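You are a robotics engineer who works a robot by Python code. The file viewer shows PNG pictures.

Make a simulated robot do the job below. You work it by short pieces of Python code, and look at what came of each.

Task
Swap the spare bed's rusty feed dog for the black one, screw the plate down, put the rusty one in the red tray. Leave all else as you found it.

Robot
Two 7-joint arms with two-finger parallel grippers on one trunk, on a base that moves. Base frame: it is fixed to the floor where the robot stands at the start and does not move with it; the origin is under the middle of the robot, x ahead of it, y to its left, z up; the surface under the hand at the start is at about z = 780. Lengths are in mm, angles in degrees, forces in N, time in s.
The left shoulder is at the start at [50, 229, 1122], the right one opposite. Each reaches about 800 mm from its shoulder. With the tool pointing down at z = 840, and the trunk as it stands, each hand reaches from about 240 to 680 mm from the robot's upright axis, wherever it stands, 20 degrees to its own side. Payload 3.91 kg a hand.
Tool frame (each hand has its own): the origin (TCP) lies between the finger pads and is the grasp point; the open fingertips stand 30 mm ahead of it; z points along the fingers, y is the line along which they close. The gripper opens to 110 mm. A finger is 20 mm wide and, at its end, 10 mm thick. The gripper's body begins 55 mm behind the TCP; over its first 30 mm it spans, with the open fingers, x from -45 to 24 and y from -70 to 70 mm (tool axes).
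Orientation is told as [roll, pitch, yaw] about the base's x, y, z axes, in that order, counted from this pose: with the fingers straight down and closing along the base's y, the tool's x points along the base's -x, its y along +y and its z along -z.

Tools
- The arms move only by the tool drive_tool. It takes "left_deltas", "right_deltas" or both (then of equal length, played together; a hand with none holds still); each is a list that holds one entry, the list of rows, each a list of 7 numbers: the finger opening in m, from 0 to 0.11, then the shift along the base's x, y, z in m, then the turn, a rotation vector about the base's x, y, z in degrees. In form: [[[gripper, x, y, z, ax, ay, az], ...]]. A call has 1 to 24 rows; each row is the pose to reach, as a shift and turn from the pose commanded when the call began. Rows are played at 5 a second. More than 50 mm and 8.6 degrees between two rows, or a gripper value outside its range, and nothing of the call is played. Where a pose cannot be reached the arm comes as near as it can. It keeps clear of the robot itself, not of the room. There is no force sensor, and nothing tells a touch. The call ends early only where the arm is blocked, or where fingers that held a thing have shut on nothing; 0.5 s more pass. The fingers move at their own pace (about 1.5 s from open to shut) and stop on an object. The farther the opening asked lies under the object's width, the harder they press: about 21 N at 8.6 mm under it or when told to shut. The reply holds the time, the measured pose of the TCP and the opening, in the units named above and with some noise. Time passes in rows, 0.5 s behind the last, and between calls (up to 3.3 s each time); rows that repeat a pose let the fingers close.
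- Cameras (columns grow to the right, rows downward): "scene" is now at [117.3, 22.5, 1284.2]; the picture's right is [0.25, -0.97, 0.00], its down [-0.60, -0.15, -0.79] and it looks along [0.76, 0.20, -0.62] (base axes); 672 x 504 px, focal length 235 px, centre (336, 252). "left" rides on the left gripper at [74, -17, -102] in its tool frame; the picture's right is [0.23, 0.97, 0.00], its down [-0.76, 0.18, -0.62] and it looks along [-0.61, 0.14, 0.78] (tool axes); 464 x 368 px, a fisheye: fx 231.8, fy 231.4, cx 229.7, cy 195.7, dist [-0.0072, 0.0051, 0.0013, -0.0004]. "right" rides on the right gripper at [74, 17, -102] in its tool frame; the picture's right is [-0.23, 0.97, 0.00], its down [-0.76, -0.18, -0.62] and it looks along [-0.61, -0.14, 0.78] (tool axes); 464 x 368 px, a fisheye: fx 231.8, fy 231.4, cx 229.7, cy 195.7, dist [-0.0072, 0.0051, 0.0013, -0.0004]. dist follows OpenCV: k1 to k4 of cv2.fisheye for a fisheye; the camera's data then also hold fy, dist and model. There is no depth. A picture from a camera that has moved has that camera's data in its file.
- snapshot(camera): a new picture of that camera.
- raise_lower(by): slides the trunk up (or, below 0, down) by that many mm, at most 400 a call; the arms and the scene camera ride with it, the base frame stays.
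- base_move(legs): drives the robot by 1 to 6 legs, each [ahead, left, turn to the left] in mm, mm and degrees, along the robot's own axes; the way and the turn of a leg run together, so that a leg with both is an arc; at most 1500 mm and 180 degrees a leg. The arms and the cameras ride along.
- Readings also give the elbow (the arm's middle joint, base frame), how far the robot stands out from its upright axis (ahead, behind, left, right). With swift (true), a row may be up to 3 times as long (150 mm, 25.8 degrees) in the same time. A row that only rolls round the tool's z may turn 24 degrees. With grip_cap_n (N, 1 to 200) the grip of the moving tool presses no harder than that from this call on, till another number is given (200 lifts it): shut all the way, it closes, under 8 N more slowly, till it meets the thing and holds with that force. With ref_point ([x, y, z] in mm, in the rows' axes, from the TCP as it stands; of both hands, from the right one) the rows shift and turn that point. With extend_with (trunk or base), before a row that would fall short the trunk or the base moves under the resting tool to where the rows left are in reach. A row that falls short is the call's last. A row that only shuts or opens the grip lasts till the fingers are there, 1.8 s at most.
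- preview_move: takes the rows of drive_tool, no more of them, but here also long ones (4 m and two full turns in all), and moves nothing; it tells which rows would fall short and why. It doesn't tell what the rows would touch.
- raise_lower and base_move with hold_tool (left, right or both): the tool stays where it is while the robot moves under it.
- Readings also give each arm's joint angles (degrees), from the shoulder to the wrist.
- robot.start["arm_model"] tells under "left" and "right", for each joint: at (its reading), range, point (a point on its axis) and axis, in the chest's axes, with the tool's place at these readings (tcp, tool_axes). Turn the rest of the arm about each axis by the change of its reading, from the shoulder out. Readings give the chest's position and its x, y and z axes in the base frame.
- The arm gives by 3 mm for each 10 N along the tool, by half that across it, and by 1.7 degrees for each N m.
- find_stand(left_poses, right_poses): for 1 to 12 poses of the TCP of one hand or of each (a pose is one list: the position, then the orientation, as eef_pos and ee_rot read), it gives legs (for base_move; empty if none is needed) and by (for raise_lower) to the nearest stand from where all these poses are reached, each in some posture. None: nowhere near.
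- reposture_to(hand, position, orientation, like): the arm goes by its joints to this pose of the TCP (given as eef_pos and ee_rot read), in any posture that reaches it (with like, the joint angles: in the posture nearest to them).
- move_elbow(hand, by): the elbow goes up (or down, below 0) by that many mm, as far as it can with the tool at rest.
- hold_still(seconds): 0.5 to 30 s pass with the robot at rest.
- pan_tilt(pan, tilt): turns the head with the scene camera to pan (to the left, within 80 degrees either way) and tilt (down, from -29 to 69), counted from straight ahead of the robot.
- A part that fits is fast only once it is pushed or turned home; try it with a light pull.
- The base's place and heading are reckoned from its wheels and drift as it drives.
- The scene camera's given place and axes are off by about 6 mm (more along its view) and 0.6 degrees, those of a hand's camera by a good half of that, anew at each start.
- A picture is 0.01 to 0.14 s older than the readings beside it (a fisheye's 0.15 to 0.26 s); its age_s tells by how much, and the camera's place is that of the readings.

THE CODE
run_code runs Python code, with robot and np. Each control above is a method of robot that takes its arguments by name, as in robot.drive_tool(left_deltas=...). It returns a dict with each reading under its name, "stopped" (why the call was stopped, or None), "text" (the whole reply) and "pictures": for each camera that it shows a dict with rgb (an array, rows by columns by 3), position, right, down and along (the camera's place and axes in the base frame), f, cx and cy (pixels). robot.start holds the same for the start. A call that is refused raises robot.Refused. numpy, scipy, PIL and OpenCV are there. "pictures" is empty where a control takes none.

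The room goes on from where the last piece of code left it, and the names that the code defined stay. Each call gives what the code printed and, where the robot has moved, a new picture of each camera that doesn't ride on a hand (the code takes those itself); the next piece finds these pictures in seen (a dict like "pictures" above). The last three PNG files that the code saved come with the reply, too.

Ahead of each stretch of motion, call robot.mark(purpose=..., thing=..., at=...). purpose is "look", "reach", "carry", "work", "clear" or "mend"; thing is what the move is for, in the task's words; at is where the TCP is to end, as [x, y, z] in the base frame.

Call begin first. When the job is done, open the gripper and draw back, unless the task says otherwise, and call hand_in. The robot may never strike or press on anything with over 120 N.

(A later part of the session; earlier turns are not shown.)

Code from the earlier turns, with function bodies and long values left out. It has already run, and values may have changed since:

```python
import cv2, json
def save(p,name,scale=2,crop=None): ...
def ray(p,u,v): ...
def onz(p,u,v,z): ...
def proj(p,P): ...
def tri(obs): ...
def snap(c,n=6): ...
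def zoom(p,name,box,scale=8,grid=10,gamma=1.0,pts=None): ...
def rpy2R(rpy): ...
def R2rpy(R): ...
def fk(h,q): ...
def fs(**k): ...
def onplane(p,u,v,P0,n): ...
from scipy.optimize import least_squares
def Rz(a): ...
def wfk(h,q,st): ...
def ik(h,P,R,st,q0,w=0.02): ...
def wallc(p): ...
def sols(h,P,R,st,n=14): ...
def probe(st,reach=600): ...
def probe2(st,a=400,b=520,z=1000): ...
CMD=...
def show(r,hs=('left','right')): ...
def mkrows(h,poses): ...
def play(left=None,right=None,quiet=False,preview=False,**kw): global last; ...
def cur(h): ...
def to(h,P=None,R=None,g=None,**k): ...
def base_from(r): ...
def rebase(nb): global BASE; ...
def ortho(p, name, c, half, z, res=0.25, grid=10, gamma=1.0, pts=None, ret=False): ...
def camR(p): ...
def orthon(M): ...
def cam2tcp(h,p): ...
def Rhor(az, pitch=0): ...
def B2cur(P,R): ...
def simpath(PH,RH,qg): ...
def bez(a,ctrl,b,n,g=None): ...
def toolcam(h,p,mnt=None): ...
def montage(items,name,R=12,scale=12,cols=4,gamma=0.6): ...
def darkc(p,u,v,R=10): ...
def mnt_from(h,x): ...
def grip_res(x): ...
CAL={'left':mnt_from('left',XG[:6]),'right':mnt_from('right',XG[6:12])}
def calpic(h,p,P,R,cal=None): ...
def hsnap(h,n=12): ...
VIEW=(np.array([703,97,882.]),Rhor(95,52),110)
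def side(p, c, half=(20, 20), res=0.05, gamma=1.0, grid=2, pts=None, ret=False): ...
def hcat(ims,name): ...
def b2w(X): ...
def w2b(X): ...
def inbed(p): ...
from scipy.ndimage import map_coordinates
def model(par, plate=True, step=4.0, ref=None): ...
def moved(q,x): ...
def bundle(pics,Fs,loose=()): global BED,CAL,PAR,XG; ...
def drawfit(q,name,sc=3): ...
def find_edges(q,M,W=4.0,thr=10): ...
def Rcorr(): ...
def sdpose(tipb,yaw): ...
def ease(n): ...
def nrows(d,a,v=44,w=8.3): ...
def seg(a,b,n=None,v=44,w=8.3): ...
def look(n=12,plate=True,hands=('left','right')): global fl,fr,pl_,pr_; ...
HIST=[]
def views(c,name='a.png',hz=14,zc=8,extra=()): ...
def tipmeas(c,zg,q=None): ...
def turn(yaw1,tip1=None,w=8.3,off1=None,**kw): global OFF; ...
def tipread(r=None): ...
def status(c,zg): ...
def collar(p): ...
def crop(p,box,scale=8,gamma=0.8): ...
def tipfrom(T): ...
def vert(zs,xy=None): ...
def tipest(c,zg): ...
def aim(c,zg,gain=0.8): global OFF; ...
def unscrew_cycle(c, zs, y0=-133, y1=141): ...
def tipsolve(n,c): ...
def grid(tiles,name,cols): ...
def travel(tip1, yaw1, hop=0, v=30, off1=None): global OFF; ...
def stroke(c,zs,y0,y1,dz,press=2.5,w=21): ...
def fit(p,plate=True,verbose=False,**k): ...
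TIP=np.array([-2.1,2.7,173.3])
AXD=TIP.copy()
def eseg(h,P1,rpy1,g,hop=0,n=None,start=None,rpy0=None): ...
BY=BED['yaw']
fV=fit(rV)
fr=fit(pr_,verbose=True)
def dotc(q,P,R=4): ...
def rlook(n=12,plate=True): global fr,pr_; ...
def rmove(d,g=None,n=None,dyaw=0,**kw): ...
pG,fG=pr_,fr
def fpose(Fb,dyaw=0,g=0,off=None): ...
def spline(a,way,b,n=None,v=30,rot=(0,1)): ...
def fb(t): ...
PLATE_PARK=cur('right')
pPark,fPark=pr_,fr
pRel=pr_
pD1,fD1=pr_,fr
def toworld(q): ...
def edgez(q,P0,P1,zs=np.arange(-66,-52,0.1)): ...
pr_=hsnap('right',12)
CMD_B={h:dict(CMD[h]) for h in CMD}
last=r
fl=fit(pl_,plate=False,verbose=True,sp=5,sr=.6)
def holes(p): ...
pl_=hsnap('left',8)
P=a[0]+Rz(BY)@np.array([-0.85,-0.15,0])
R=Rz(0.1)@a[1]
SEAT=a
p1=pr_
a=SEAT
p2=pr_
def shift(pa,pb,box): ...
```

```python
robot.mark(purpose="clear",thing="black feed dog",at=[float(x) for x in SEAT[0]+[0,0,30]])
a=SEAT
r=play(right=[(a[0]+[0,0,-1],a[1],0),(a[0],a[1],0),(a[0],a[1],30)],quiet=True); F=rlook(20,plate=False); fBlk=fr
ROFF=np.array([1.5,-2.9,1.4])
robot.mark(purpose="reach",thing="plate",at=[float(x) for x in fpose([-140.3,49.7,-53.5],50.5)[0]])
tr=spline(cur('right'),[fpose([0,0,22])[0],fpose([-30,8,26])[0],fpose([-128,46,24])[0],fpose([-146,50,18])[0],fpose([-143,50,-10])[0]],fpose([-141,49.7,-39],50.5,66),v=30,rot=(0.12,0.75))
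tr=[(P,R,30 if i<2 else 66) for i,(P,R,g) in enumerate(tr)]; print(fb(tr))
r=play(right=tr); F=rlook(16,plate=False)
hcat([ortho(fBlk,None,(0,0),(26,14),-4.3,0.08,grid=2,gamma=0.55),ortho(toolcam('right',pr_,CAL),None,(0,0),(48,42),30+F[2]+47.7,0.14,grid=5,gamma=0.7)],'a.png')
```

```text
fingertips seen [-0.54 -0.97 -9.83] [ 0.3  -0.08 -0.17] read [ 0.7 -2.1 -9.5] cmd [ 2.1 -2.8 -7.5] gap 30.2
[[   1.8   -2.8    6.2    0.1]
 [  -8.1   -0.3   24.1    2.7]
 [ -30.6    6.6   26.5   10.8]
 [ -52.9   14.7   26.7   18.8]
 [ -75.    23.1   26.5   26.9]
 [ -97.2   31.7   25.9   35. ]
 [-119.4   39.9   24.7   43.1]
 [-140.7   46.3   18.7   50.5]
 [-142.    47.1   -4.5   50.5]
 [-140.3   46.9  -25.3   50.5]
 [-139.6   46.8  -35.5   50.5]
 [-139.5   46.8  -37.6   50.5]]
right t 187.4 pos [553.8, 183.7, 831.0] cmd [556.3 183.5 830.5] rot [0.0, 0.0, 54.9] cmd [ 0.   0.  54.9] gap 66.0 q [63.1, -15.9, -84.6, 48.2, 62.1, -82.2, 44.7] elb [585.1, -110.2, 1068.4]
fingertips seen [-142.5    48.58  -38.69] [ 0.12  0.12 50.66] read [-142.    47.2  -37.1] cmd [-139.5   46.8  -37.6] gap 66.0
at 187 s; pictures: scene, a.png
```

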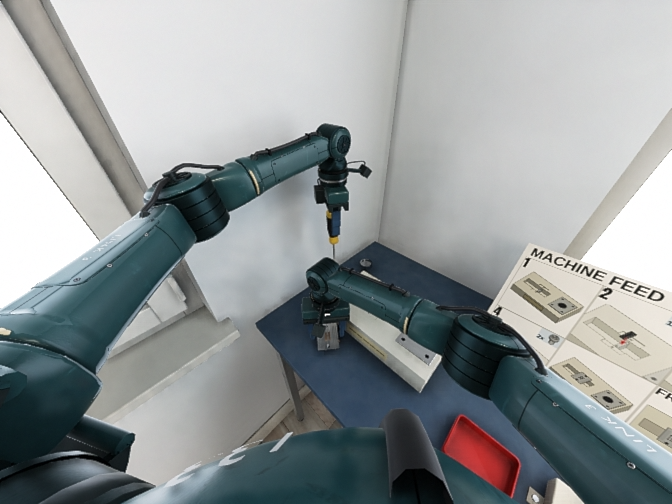

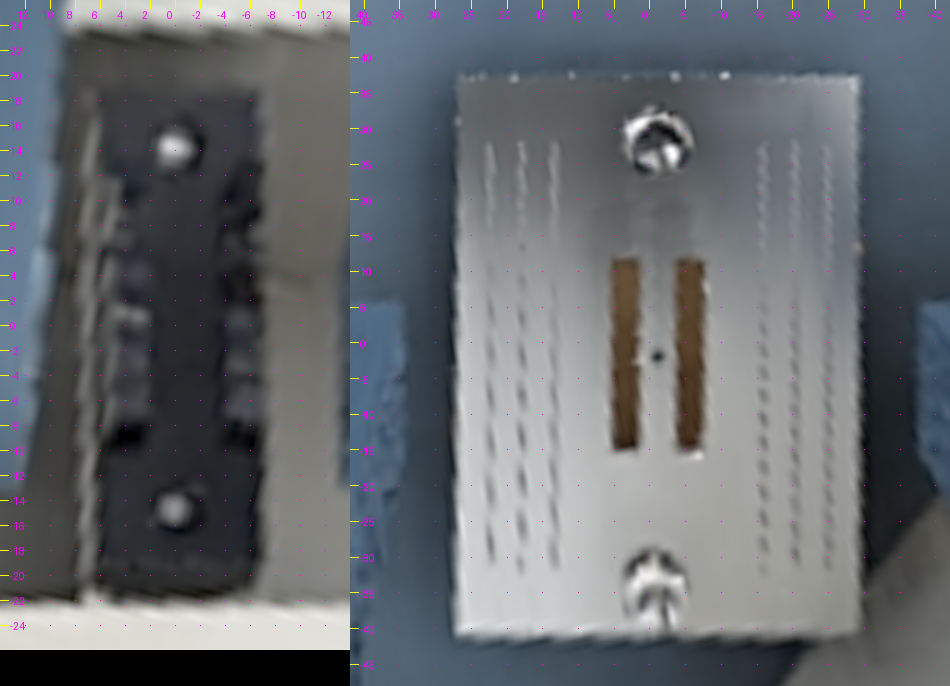

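```python
a=cur('right'); P=a[0]+a[1]@np.array([-1.85,-1.15,0]); P[2]=PLATE_PARK[0][2]+0.8
r=play(right=to('right',P,g=64,n=5)); F=rlook(16,plate=False)
print(shift(pPark,pr_,(205,135,250,192)),shift(pRel,pr_,(205,135,250,192)))
hcat([crop(pPark,(150,80,310,225),4),crop(pr_,(150,80,310,225),4)],'a.png')
```

```text
right t 188.6 pos [556.3, 186.0, 816.0] cmd [558.4 184.4 816.2] rot [0.0, 0.0, 54.9] cmd [ 0.   0.  54.9] gap 63.0 q [61.9, -16.9, -84.9, 44.9, 61.5, -80.3, 42.9] elb [576.4, -109.6, 1064.8]
fingertips seen [-137.62   49.57  -54.65] [-0.29  0.11 50.41] read [-139.4   49.3  -52.1] cmd [-137.4   47.5  -51.9] gap 63.0
[ 0.5 -1.5] [ 0.24 -2.53]
at 189 s; pictures: scene, a.png
```

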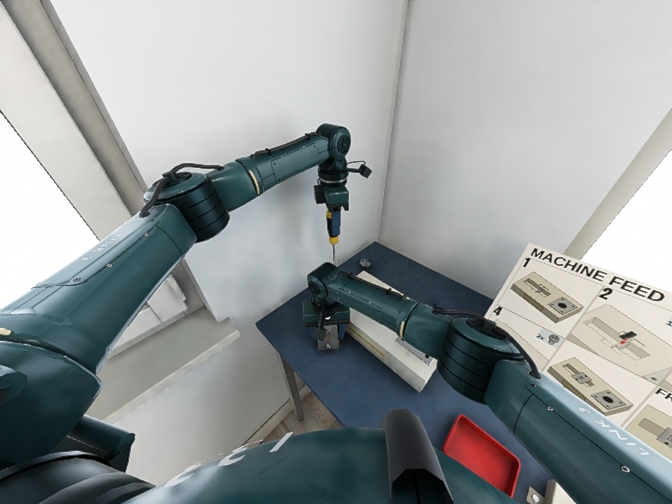

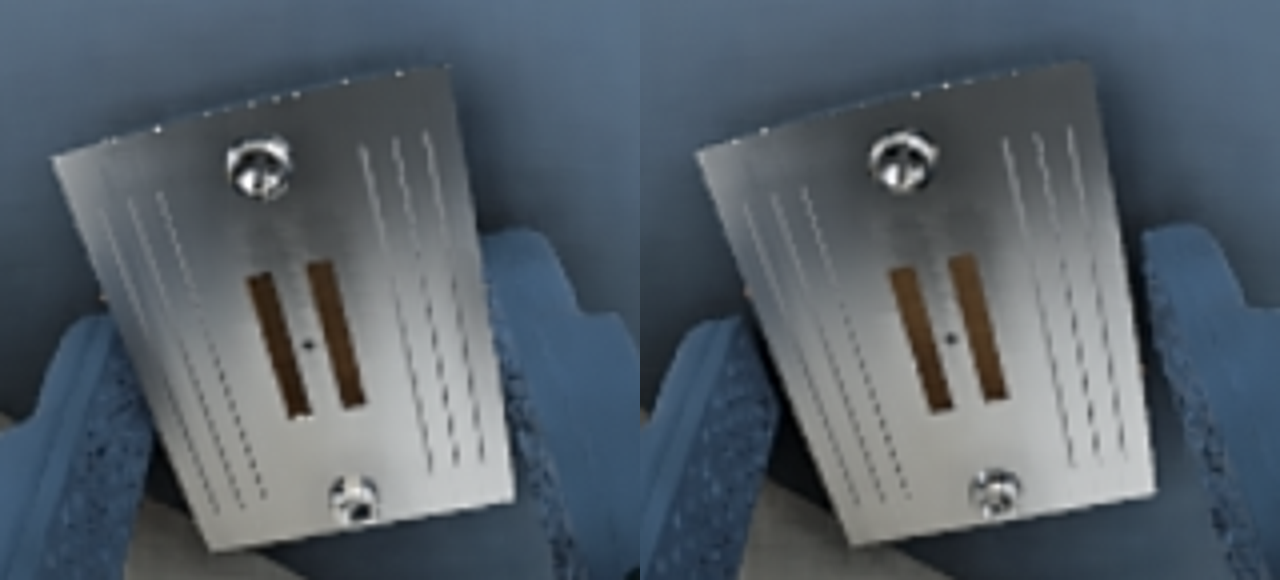

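```python
a=cur('right'); r=play(right=[(a[0],a[1],0)],quiet=True); print(r['right_finger_gap']); pP2=hsnap('right',20)
assert 54<r['right_finger_gap']<56.5
ROFF=np.array([1.8,-2.7,1.3])
robot.mark(purpose="carry",thing="plate",at=[float(x) for x in fpose([0,0,-5.5])[0]])
a=cur('right')
tr=spline(a,[a[0]+[0,0,12],fpose([-152,50,-25])[0],fpose([-154,50,20])[0],fpose([-135,50,25])[0],fpose([-30,8,26])[0],fpose([0.8,0,24])[0]],fpose([0.8,0,6],0),v=20,rot=(0.25,0.9))
print(fb(tr)); r=play(right=tr); F=rlook(20,plate=False)
def platefit(p,x0=None):
    t=toolcam('right',p,CAL); pts=[]
    def line(a,b,n,k):
        a=np.array(a,float); b=np.array(b,float)
        for s in np.linspace(0,1,k): pts.append(np.r_[a+(b-a)*s,(b-a)/np.linalg.norm(b-a),n])
    for sg in (1,-1):
        for yc in (4.5,-4.5):
            line([11,yc+sg*2,0],[-11,yc+sg*2,0],[0,-sg,0],14); line([sg*13.3,yc-.7,0],[sg*13.3,yc+.7,0],[-sg,0,0],4)
    return np.array(pts)
def platepose(p,ref):
    # homography-free: align both pictures on the plate's plane, fitting x,y,z,yaw of the plate in the tool frame
    X,Y=np.meshgrid(np.arange(-24,24,0.4),np.arange(-25.5,25.5,0.4),indexing='ij'); G=np.stack([X,Y,0*X],-1)
    def samp(q,x):
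        uv=proj(toolcam('right',q,CAL),G@Rz(x[3]).T+[x[0],x[1],24.4+x[2]]); g=cv2.GaussianBlur(np.log(q['rgbf'][...,2]+20),(0,0),0.8)
        a=map_coordinates(g.astype(float),[uv[...,1],uv[...,0]],order=3); a=a-cv2.GaussianBlur(a,(0,0),5); return a/np.sqrt(cv2.GaussianBlur(a*a,(0,0),8)+1e-4)
    A=samp(ref,np.zeros(4)); s=least_squares(lambda x:(samp(p,x)-A).ravel(),[0.5,0,0,0],diff_step=None,x_scale=1.0); return s.x.round(2)
print('plate in hand vs first grip',platepose(pr_,pG),platepose(pP2,pG),platepose(pPark,pG))
hcat([crop(pG,(150,80,310,225),4),crop(pr_,(150,80,310,225),4)],'a.png')
```

```text
55.4
[[-138.    47.5  -42.    50.5]
 [-145.9   47.4  -28.6   50.5]
 [-150.5   47.3  -10.4   50.5]
 [-151.1   47.3    8.5   50.2]
 [-142.4   47.3   23.9   44.4]
 [-124.2   42.7   25.7   38.5]
 [-106.4   36.3   26.4   32.6]
 [ -88.8   29.5   26.7   26.7]
 [ -71.2   22.5   26.9   20.8]
 [ -53.6   15.6   27.    15. ]
 [ -35.9    9.    26.9    9.1]
 [ -18.     2.8   26.6    3.2]
 [  -1.3   -1.7   23.4    0. ]
 [   2.6   -2.7   13.6    0. ]
 [   2.6   -2.7    8.4    0. ]
 [   2.6   -2.7    7.3    0. ]]
right t 193.2 pos [700.5, 146.8, 874.5] cmd [701.9 145.2 875.4] rot [0.2, -0.2, 4.7] cmd [0.  0.  4.4] gap 55.4 q [68.2, -3.7, -74.9, 46.4, 63.0, -86.2, 78.2] elb [645.7, -149.6, 1093.5]
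fingertips seen [ 0.69 -0.49  6.73] [0.18 0.1  0.07] read [ 1.5 -0.9  6.4] cmd [ 2.6 -2.7  7.3] gap 55.4
plate in hand vs first grip [ 0.13  0.03 -0.12  0.13] [-0.03  0.02  0.05  0.19] [-0.15 -0.    0.24  0.08]
at 193 s; pictures: scene, a.png
```

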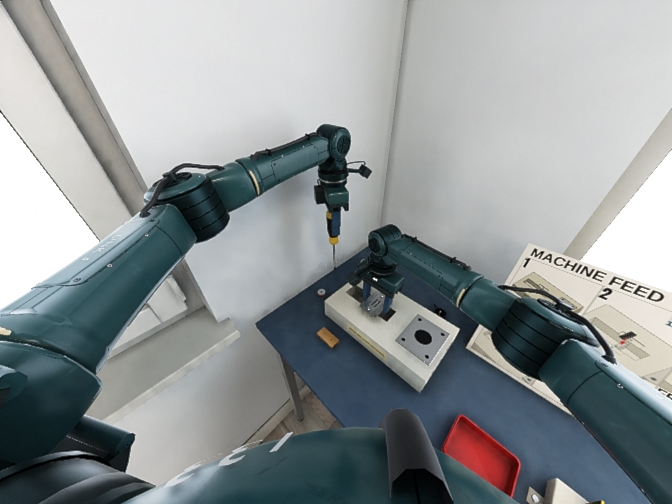

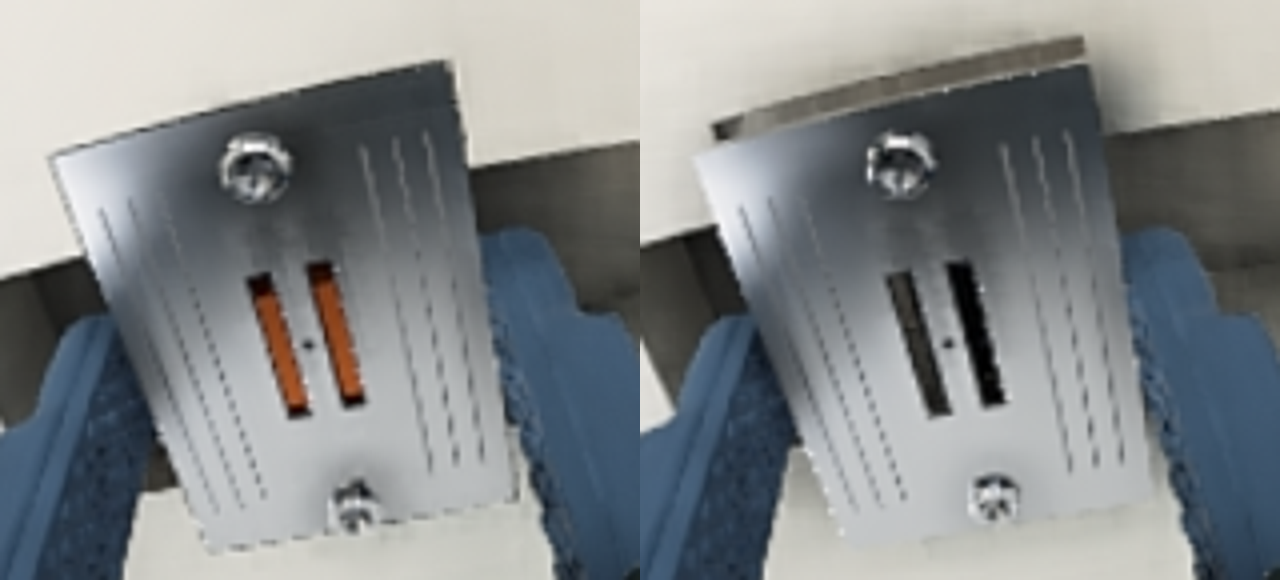

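```python
def rl2(n=20):
    global pr_,fr
    pr_=hsnap('right',n); fr=fit(pr_,False,sp=10,sr=1); P,R=fr['tcpb']; C=P+R@[0,0,24.4]
    print('plate point',C.round(2),R2rpy(R).round(2)); return C
g=fit(pG,False,sp=10,sr=1); CG=g['tcpb'][0]+g['tcpb'][1]@[0,0,24.4]; print('ref',CG.round(2),R2rpy(g['tcpb'][1]).round(2))
C=rl2()
PT=CG+[0.1,0,0]
r=rmove(PT+[0,0,6.2]-C,n=5,dyaw=-0.35); C=rl2()
hcat([crop(pG,(150,80,310,225),4),crop(pr_,(150,80,310,225),4)],'a.png')
```

```text
ref [ 0.18 -0.06 -0.13] [-0.1   0.4  -0.43]
plate point [ 0.71 -0.5  12.33] [0.18 0.11 0.07]
right t 194.4 pos [699.3, 146.1, 868.9] cmd [701.4 145.6 869.1] rot [0.1, -0.2, 4.1] cmd [0.  0.  4.1] gap 55.4 q [67.7, -3.9, -75.0, 45.9, 62.6, -85.6, 78.4] elb [642.7, -148.6, 1087.6]
plate point [-0.08 -0.56  5.04] [ 0.18  0.14 -0.41]
at 194 s; pictures: scene, a.png
```

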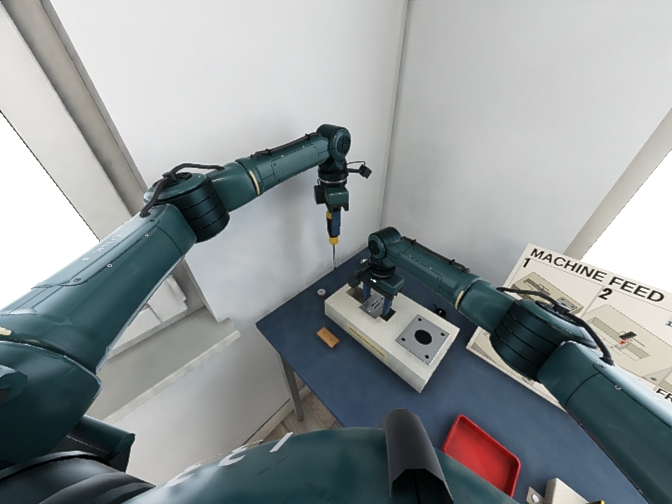

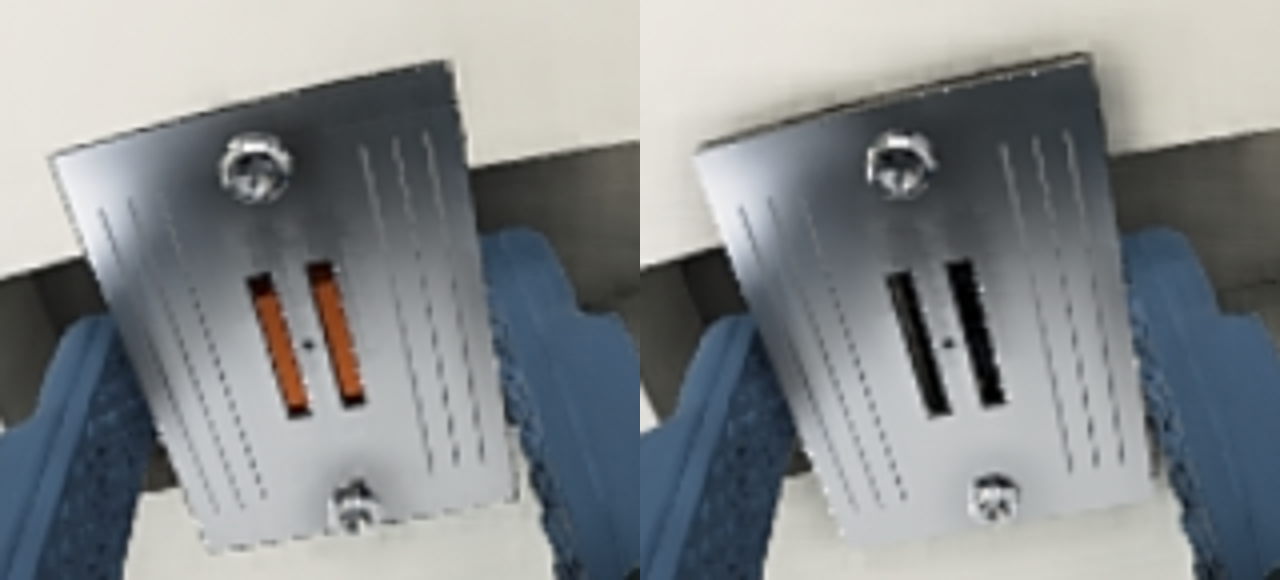

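```python
r=rmove([0.3,0.55,-1.2],n=2,dyaw=0.1); C=rl2()
hcat([crop(pG,(150,80,310,225),4),crop(pr_,(150,80,310,225),4)],'a.png')
```

```text
right t 195.0 pos [700.8, 146.6, 866.2] cmd [701.7 146.1 867.9] rot [0.1, -0.1, 4.0] cmd [0.  0.  4.2] gap 55.5 q [67.7, -4.2, -74.9, 45.1, 62.6, -85.4, 78.0] elb [640.7, -146.2, 1089.5]
plate point [ 0.06 -0.48  4.25] [ 0.16  0.14 -0.41]
at 195 s; pictures: scene, a.png
```

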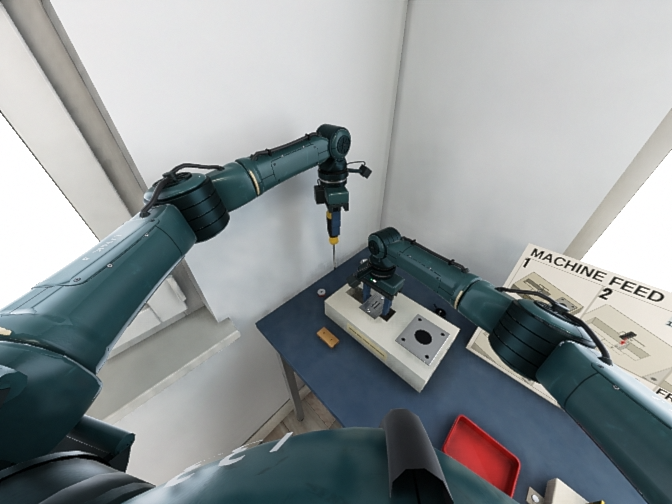

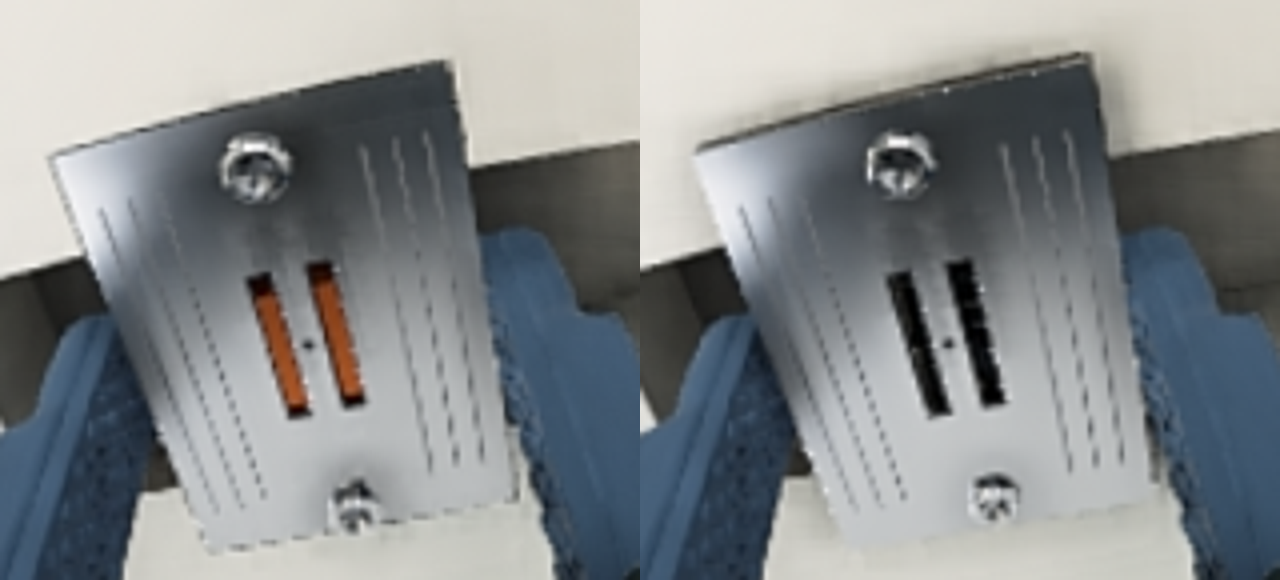

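```python
a=cur('right'); P=a[0]+Rz(BY)@np.array([0,0.15,0])
r=play(right=[(P+[0,0,z],a[1],0) for z in (-0.4,-1.0,-1.8,-2.7,-3.6,-4.2,-4.4)]); C=rl2()
hcat([crop(pG,(150,80,310,225),5),crop(pr_,(150,80,310,225),5)],'a.png'); print(platepose(pr_,pG))
```

```text
right t 196.4 pos [700.4, 147.7, 864.0] cmd [701.6 146.3 863.5] rot [0.1, -0.1, 4.2] cmd [0.  0.  4.2] gap 55.2 q [67.5, -4.6, -75.0, 44.3, 62.5, -85.0, 77.6] elb [639.2, -145.6, 1087.5]
plate point [0.68 0.34 0.21] [ 0.18  0.13 -0.37]
[ 0.19  0.04 -0.11  0.15]
at 196 s; pictures: scene, a.png
```

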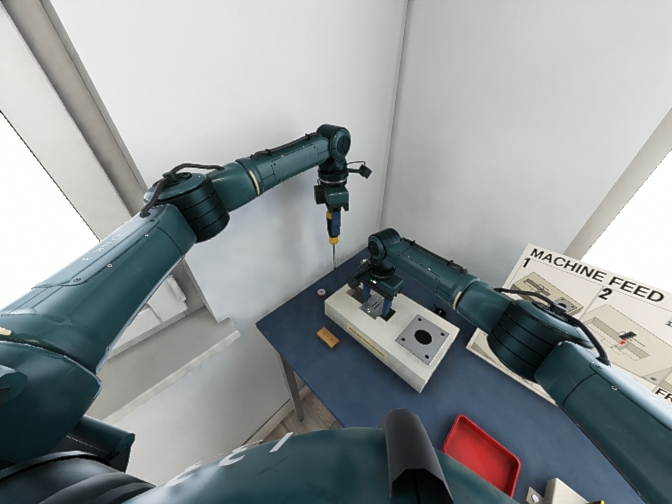

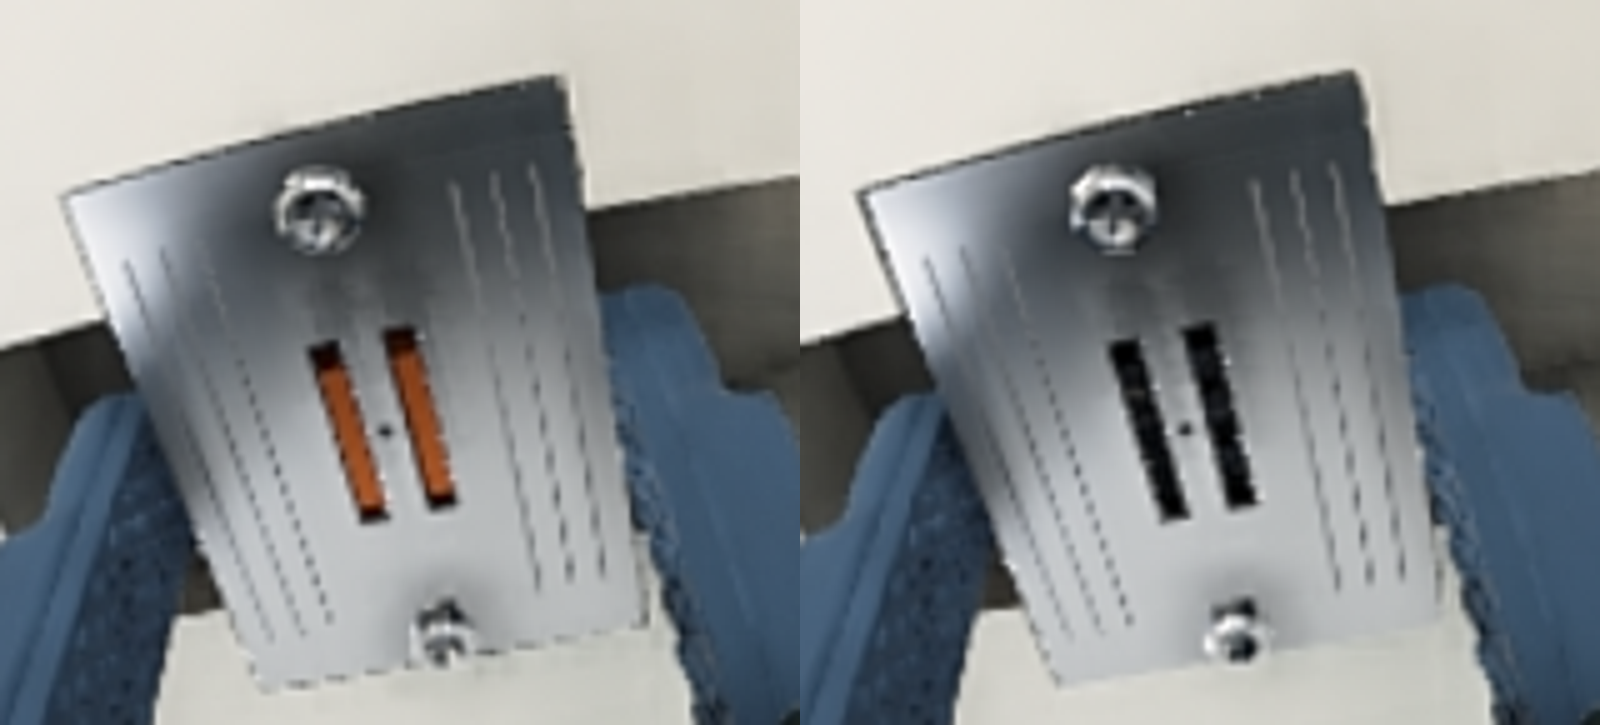

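```python
robot.mark(purpose="work",thing="plate",at=[float(x) for x in CMD['right']['P']])
a=cur('right'); P=a[0]+Rz(BY)@np.array([-0.35,-0.4,0]); PSEAT=(P,a[1],0)
r=play(right=[(P+[0,0,z],a[1],0) for z in (0.2,-0.6,-2,-3.2,-3.5)]); C=rl2(); p1=pr_
r=play(right=[(P+[0,0,z],a[1],0) for z in (-0.5,1.2,1.6,1.7)]); C=rl2(); p2=pr_
print('bed shift',shift(p1,p2,(265,105,330,130)),shift(p1,p2,(130,135,168,158)),platepose(p2,pG))
hcat([crop(p1,(150,80,310,225),4),crop(p2,(150,80,310,225),4)],'a.png')
```

```text
right t 197.5 pos [700.0, 147.4, 863.8] cmd [701.3 145.9 860. ] rot [0.0, 0.0, 4.2] cmd [0.  0.  4.2] gap 55.2 q [67.4, -4.7, -74.9, 44.0, 62.5, -85.0, 77.4] elb [638.3, -143.0, 1088.0]
plate point [ 0.24 -0.   -0.09] [ 0.02  0.35 -0.37]
right t 198.4 pos [700.0, 147.3, 864.1] cmd [701.3 145.9 865.2] rot [0.2, -0.2, 4.2] cmd [0.  0.  4.2] gap 55.2 q [67.3, -4.3, -74.9, 45.0, 62.3, -85.0, 77.9] elb [641.1, -147.4, 1085.8]
plate point [ 0.24 -0.03  0.19] [ 0.2   0.13 -0.36]
bed shift [-0.04 -0.19] [-0.05 -0.06] [ 0.18  0.03 -0.11  0.14]
at 198 s; pictures: scene, a.png
```

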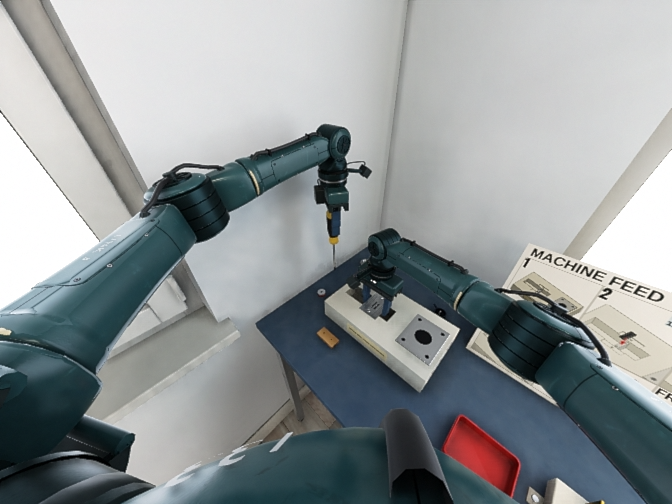

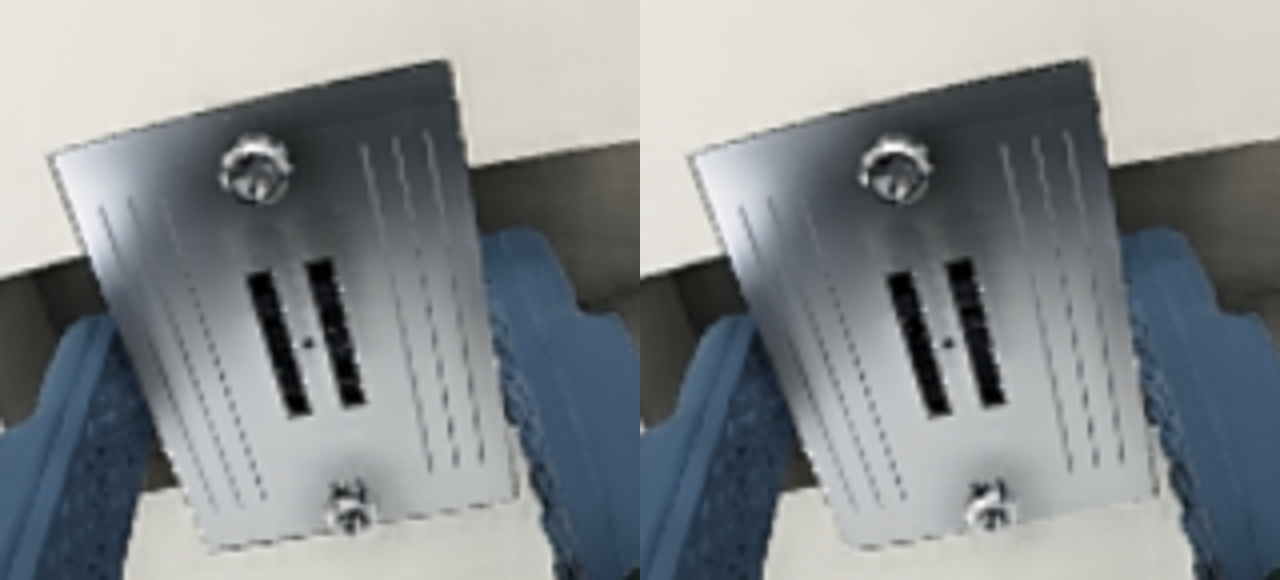

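```python
robot.mark(purpose="clear",thing="plate",at=[704.5,96.5,882])
a=PSEAT
tr=[(a[0]+[0,0,-0.3],a[1],0),(a[0]+[0,0,0.2],a[1],0),(a[0]+[0,0,0.2],a[1],70),(a[0]+[0,0,7],a[1],70),(a[0]+[0,0,19],a[1],70)]
tr+=eseg('right',VIEW[0]+[1.5,-0.5,0],[0,-38,95],110,hop=13,start=tr[-1])
print(fb(tr)[3:9]); r=play(right=tr)
robot.mark(purpose="work",thing="far plate screw",at=[float(x) for x in sdpose([31,0,3],152)[0]])
# the commanded left pose has not changed on the robot; keep the same numbers as before the step
CMD['left']=dict(CMD_B['left'])
c=np.array([31.,0]); OFF=np.array([0.6,-1.6,0])
SD=dict(tip=np.array([31,0,12.]),yaw=152.)
tl=spline(cur('left'),[sdpose(np.array([29,8,32])+OFF,152)[0]],sdpose(SD['tip']+OFF,152),v=34)
r=play(tl); look(16); status(c,12); print(collar(pl_))
hcat([side(fV,[-31,0,10],(7,14),0.05),side(fr,[-31,0,10],(7,14),0.05),side(fV,[31,0,10],(7,14),0.05),side(fr,[31,0,10],(7,14),0.05)],'a.png')
```

```text
[[  2.1  -2.    2.4  -0.2]
 [  2.1  -2.   14.4  -0.2]
 [  3.   -4.   16.2   3.7]
 [  4.2  -7.1  19.    9.9]
 [  5.7 -10.4  22.   17.3]
 [  6.9 -13.2  24.6  24.6]]
right t 203.0 pos [702.2, 98.2, 882.3] cmd [704.5  96.5 882. ] rot [0.1, -38.2, 95.0] cmd [  0. -38.  95.] gap 110.0 q [65.0, 30.2, -86.0, 88.8, 69.4, -42.8, -1.2] elb [715.1, -313.9, 1084.7]
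left t 204.8 pos [732.4, 148.7, 1022.6] cmd [ 730.7  148.5 1023.4] rot [-0.8, 0.6, 151.8] cmd [ -0.9   0.7 152. ] gap 29.0 q [87.7, 0.7, -81.9, 48.9, 82.2, -93.8, 164.8] elb [434.4, 194.6, 1192.2]
side (np.float64(1.3), np.float64(12.0)) leftcam [31.51 -0.39 11.19] read [32.9 -1.6 11.2] cmd [31.6 -1.6 12. ] 152.0
(np.float64(232.75), np.float32(128.13))
at 205 s; pictures: scene, a.png
```

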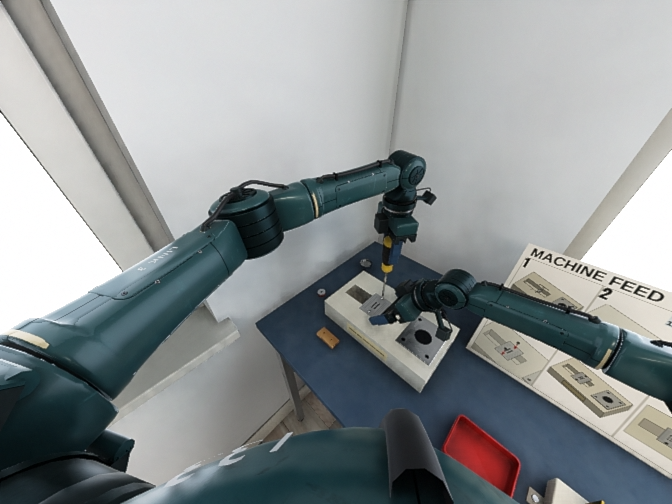

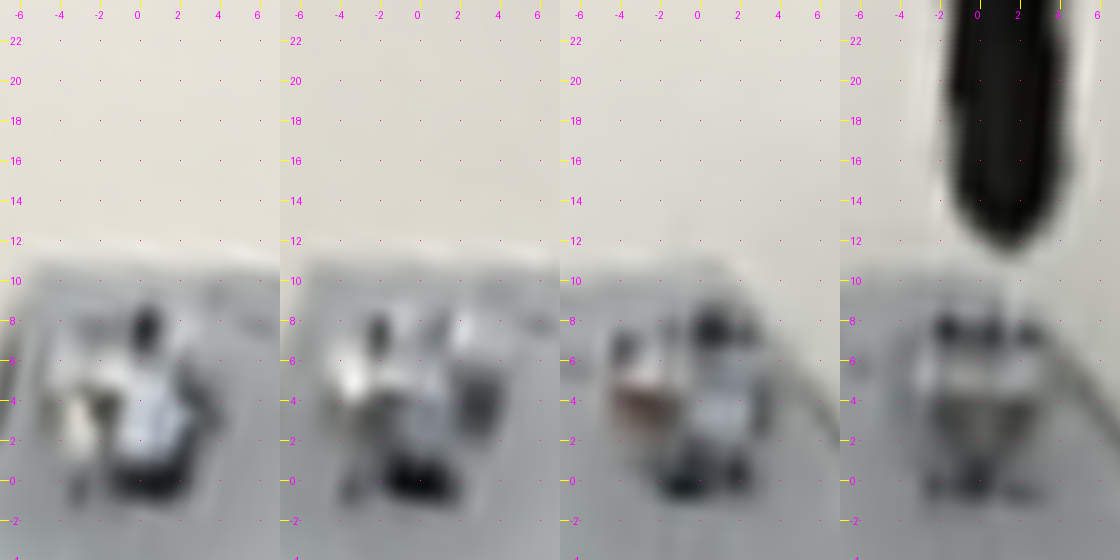

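```python
aim(c,11.5)
def retip(new):
    global TIP,AXD,OFF
    R=Rz(-BY)@sdpose(SD['tip'],SD['yaw'])[1]; d=R@(np.array(new)-TIP); TIP=np.array(new,float); AXD=TIP.copy(); OFF=OFF+np.r_[d[:2],0]
retip([-1.8,2.2,173.1]); print(OFF)
tl=vert([9,6,3.6,2.3])+turn(-176,[31,0,1.6],w=21,off1=OFF*0.5+np.array([0.5,-1.3,0])*0.5); print(len(tl))
r=play(tl); look(12); status(c,4); print(collar(pl_),tipfrom([31,0,3.8]))
ims=[side(fr,[31,0,10],(8,14),0.05)]; hcat(ims,'a.png')
```

```text
aim err [ 0.98 -0.53] z 11.19
[ 0.33284674 -0.91717645  0.        ]
23
left t 209.8 pos [730.4, 148.3, 1015.6] cmd [ 730.5  149.  1012.8] rot [-0.6, 0.6, -176.3] cmd [  -0.7    0.6 -176. ] gap 29.0 q [88.6, 0.6, -86.5, 48.4, 85.9, -91.4, -163.4] elb [433.4, 196.9, 1197.1]
side (np.float64(-0.15), np.float64(3.9)) leftcam [30.89 -0.79  3.82] read [31.3 -2.2  4.4] cmd [31.4 -1.1  1.6] -176
(np.float64(234.0), np.float32(128.43)) [ -1.69494982   1.4128308  173.13212965]
at 210 s; pictures: scene, a.png
```

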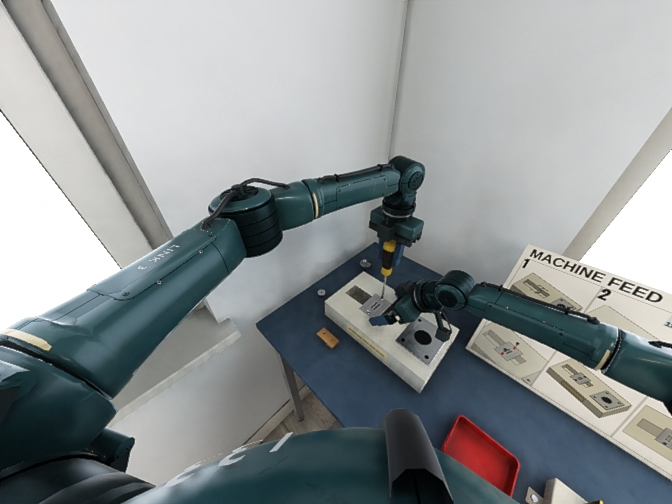

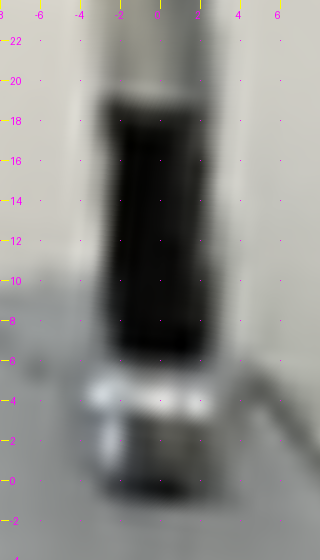

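```python
retip([-1.7,1.6,173.1])
for zs in (3.85,3.25,2.65):
    ims.append(stroke(c,zs,100,-177,-0.6))
    u,z=tipmeas(c,zs)
    if abs(u)>1 or abs(z-zs+0.6)>0.7: print('unexpected'); break
hcat(ims,'a.png')
```

```text
aim err [0.81 0.57] z 9.57
side (np.float64(-0.2), np.float64(3.25)) leftcam [30.53 -0.57  3.32] read [31.  -0.6  3.5] cmd [30.9 -1.   0.8] -177
(np.float64(233.96), np.float32(128.28)) 29.0 [89.5, 0.5, -88.0, 48.4, 87.5, -90.9, -164.4] [ -1.24   1.02 173.19]
aim err [ 0.39 -0.46] z 8.82
side (np.float64(-0.2), np.float64(2.65)) leftcam [30.64 -0.5   2.69] read [31.5 -1.6  3.3] cmd [30.6 -0.6  0.1] -177
(np.float64(234.02), np.float32(128.27)) 29.0 [88.9, 0.8, -87.0, 48.6, 86.6, -91.1, -164.5] [ -1.35   1.1  173.15]
aim err [0.35 0.02] z 9.15
side (np.float64(-0.05), np.float64(1.95)) leftcam [30.77 -0.54  2.17] read [31.8 -2.1  2.7] cmd [30.3 -0.6 -0.5] -177
(np.float64(234.0), np.float32(128.29)) 29.0 [89.3, 1.3, -87.9, 49.5, 87.4, -90.5, -163.8] [ -1.48   1.06 173.23]
at 233 s; pictures: scene, a.png
```

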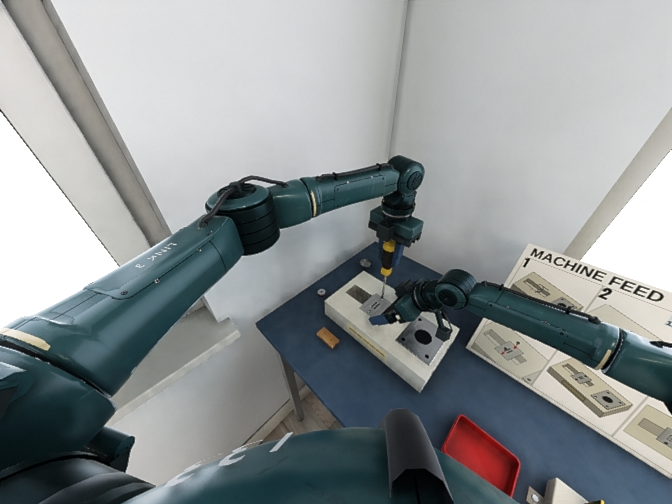

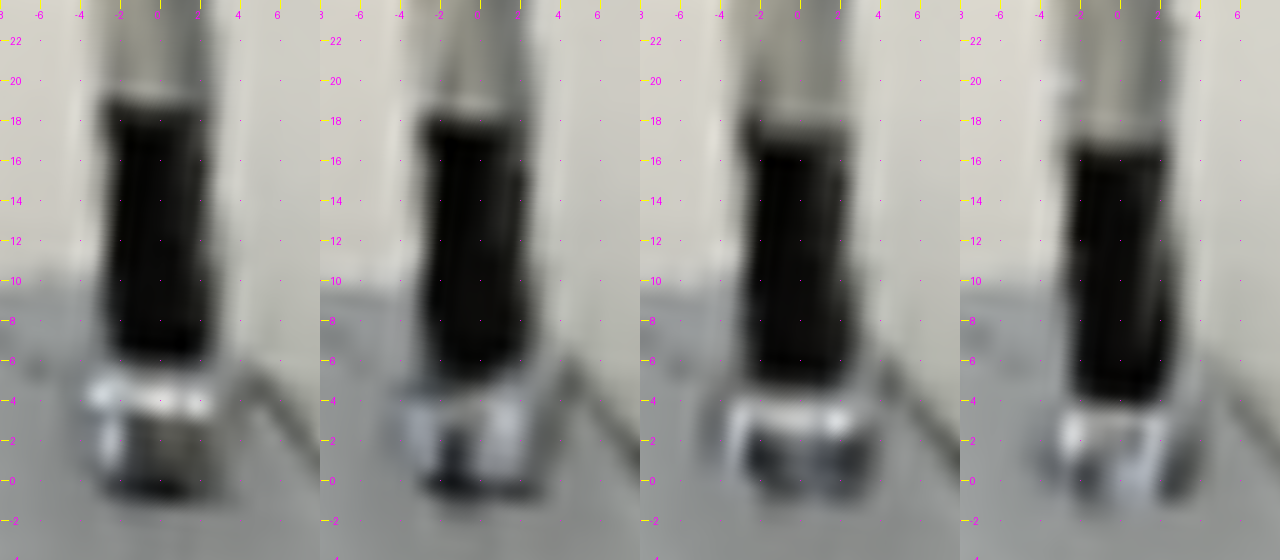

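```python
retip([-1.45,1.25,173.15])
ims=[stroke(c,2.05,100,-110,-0.45,press=3.0)]; show(last,['left']); pT0=pl_
hcat(ims+[crop(pl_,(195,120,275,240),5,0.6)],'a.png')
```

```text
aim err [-1.02  1.1 ] z 8.01
side (np.float64(0.2), np.float64(1.4)) leftcam [31.28 -0.03  1.52] read [31.2 -2.3  2.4] cmd [31.4 -1.1 -1.4] -110
(np.float64(231.51), np.float32(127.62)) 29.0 [89.3, 0.1, -88.1, 47.3, 87.5, -91.3, -97.5] [ -1.53   0.98 173.07]
left t 240.4 pos [730.3, 147.7, 1013.6] cmd [ 730.4  148.9 1009.8] rot [-0.4, 0.5, -109.9] cmd [  -0.4    0.5 -110. ] gap 29.0 q [89.3, 0.1, -88.1, 47.3, 87.5, -91.3, -97.5] elb [434.8, 193.7, 1198.3]
at 240 s; pictures: scene, a.png
```

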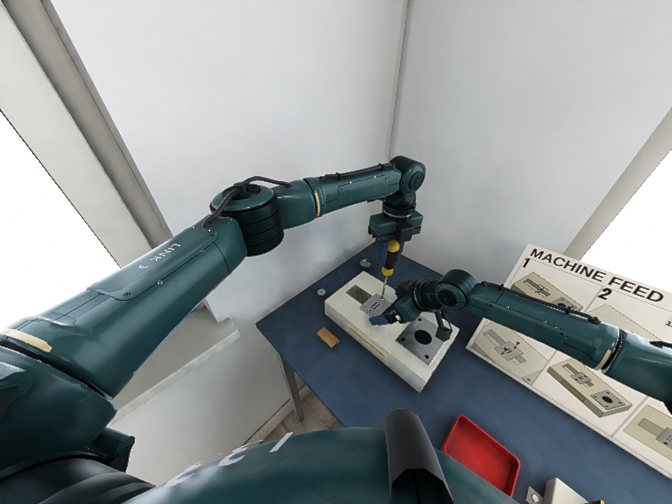

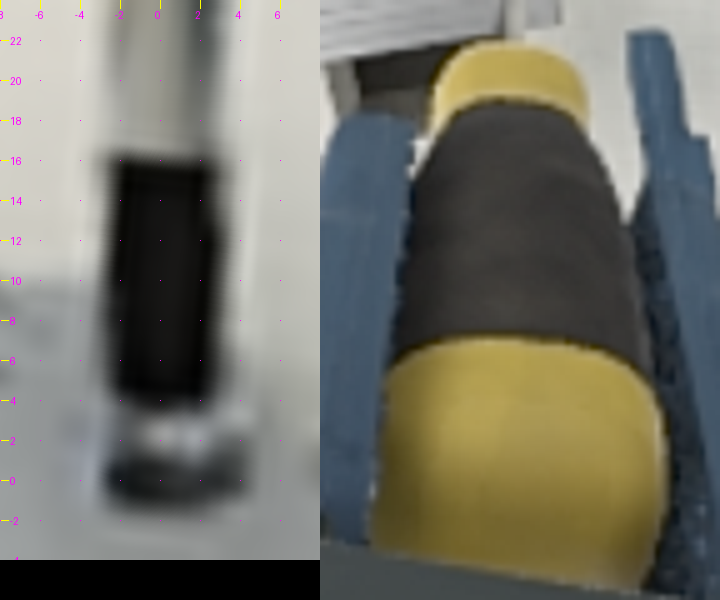

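```python
def twist(p):
    a=p['rgbf']; y=(a[...,0]+a[...,1])/2-a[...,2]; vs=[]
    us=np.arange(213,254)
    for u in us:
        col=y[176:200,u]; hi=np.median(col[-5:]); lo=np.median(col[:4]); k=np.argmax(col>(hi+lo)/2); vs.append(176+k-1+((hi+lo)/2-col[k-1])/(col[k]-col[k-1]))
    cf=np.polyfit(us-233,vs,2); return round(np.degrees(cf[1]),2),round(cf[2],2)
print([twist(h[0]) for h in HIST[:4]],[twist(h[0]) for h in HIST[-6:]])
def nudge(c,dy,z=None):
    y0=SD['yaw']; z=SD['tip'][2] if z is None else z
    r=play(turn(y0+dy,[c[0],c[1],z],w=8),quiet=True); look(12)
    print('yaw cmd',SD['yaw'],'read',r['left_ee_rot'][2],'seen',round(R2rpy(fl['tcpb'][1])[2]+BY,2),'gap',r['left_finger_gap'],'twist',twist(pl_),'side',tipmeas(c,1.3),'tip',(fl['tcpb'][0]+fl['tcpb'][1]@TIP).round(2),r['stopped'])
    return side(fr,[c[0],c[1],8],(7,11),0.05)
t0=twist(pl_)[0]; ims=[side(fr,[31,0,8],(7,11),0.05)]
for k in range(3):
    ims.append(nudge(c,-23,-2.2))
    if last['left_finger_gap']>29.25 or abs(twist(pl_)[0]-t0)>1.5 or last['stopped'] or tipmeas(c,1.3)[1]>1.9: break
hcat(ims,'a.png')
```

```text
[(np.float64(3.83), np.float64(184.74)), (np.float64(3.52), np.float64(184.65)), (np.float64(3.53), np.float64(184.92)), (np.float64(3.32), np.float64(185.09))] [(np.float64(1.7), np.float64(187.0)), (np.float64(1.63), np.float64(187.08)), (np.float64(1.73), np.float64(187.05)), (np.float64(1.61), np.float64(187.16)), (np.float64(1.77), np.float64(187.09)), (np.float64(1.5), np.float64(187.23))]
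yaw cmd -133 read -133.1 seen -132.48 gap 29.0 twist (np.float64(1.56), np.float64(187.24)) side (np.float64(0.05), np.float64(1.3)) tip [31.08 -0.13  1.46] None
yaw cmd -156 read -155.9 seen -154.7 gap 29.0 twist (np.float64(1.6), np.float64(187.25)) side (np.float64(0.05), np.float64(1.2)) tip [31.17 -0.17  1.68] None
yaw cmd -179 read -178.9 seen 181.6 gap 29.0 twist (np.float64(1.56), np.float64(187.25)) side (np.float64(-0.1), np.float64(1.3)) tip [30.89 -0.24  1.28] None
at 244 s; pictures: scene, a.png
```

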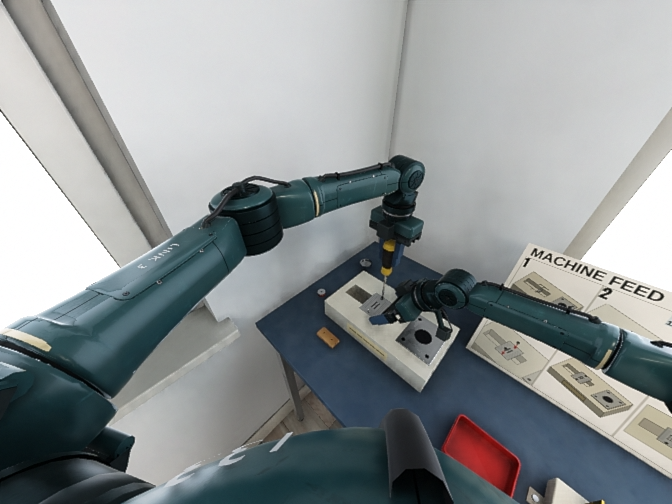

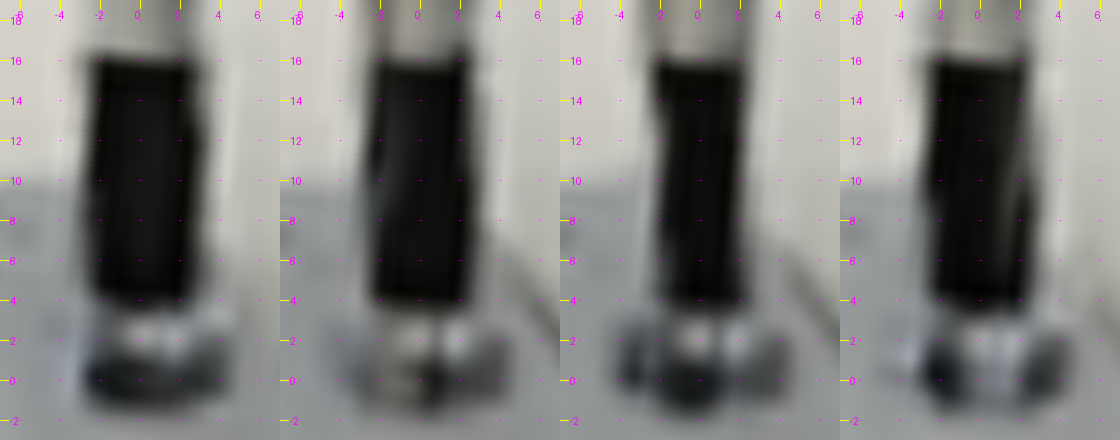

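```python
r=play(vert([3.3,8])+turn(7,w=23),quiet=True); look(24); aim(c,8); fA=fr
f0=[h for h in HIST if h[4]['tip'][0]>0][0]
hcat([side(f0[3],[31,0,3],(7,7),0.035),side(fr,[31,0,3],(7,7),0.035),ortho(f0[1],None,c,(7,7),3,0.035,grid=2),ortho(fl,None,c,(7,7),3,0.035,grid=2)],'a.png')
```

```text
aim err [ 1.27 -0.42] z 8.05
at 247 s; pictures: scene, a.png
```

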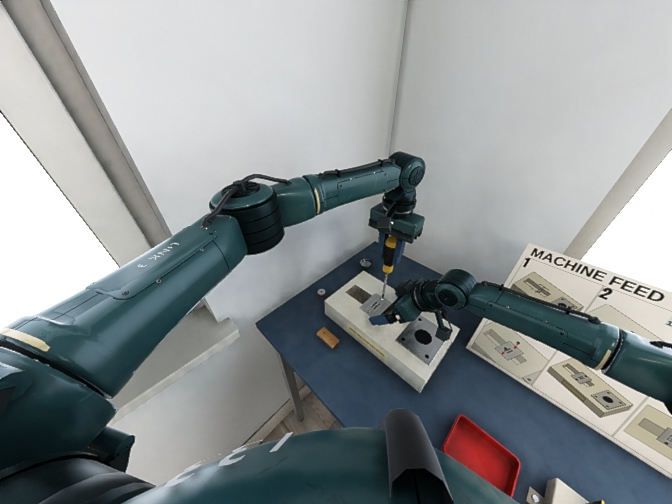

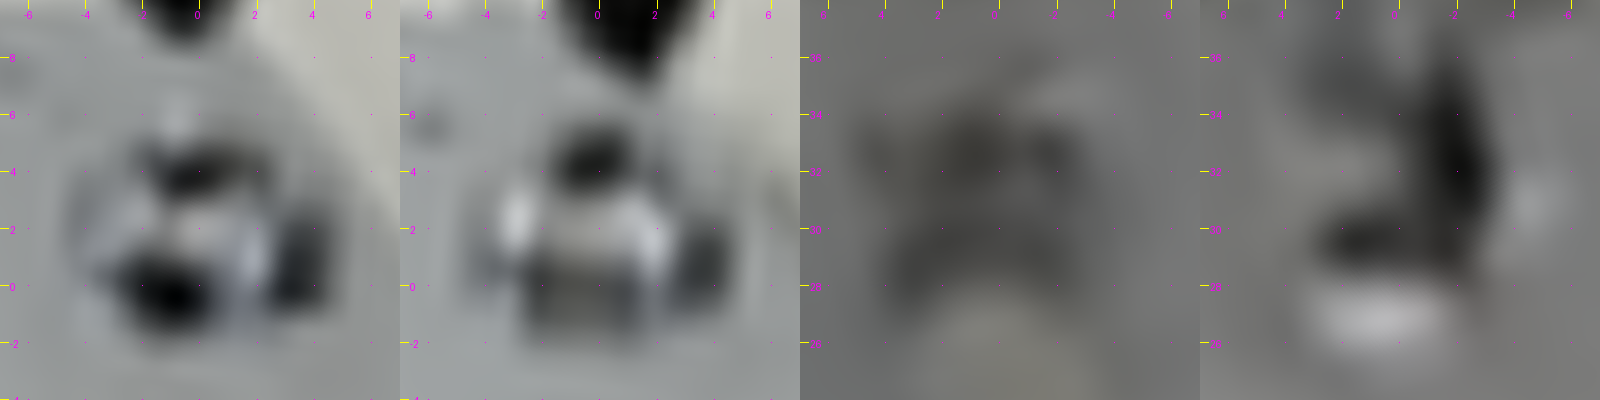

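```python
r=play(vert([4,0.5,-2.2]),quiet=True); ims=[]
for k in range(3):
    ims.append(nudge(c,-23,-2.2))
    if last['left_finger_gap']>29.25 or abs(twist(pl_)[0]-t0)>1.0 or last['stopped'] or tipmeas(c,1.3)[1]>1.9: break
hcat(ims,'a.png')
```

```text
yaw cmd -16 read -16.0 seen -15.79 gap 29.0 twist (np.float64(1.34), np.float64(187.37)) side (np.float64(0.2), np.float64(1.2)) tip [31.35  0.17  1.58] None
yaw cmd -39 read -38.8 seen -38.06 gap 29.0 twist (np.float64(1.44), np.float64(187.36)) side (np.float64(0.15), np.float64(1.2)) tip [31.46 -0.04  1.34] None
yaw cmd -62 read -61.7 seen -61.41 gap 29.0 twist (np.float64(1.45), np.float64(187.35)) side (np.float64(0.2), np.float64(1.1)) tip [31.38 -0.25  1.52] None
at 251 s; pictures: scene, a.png
```

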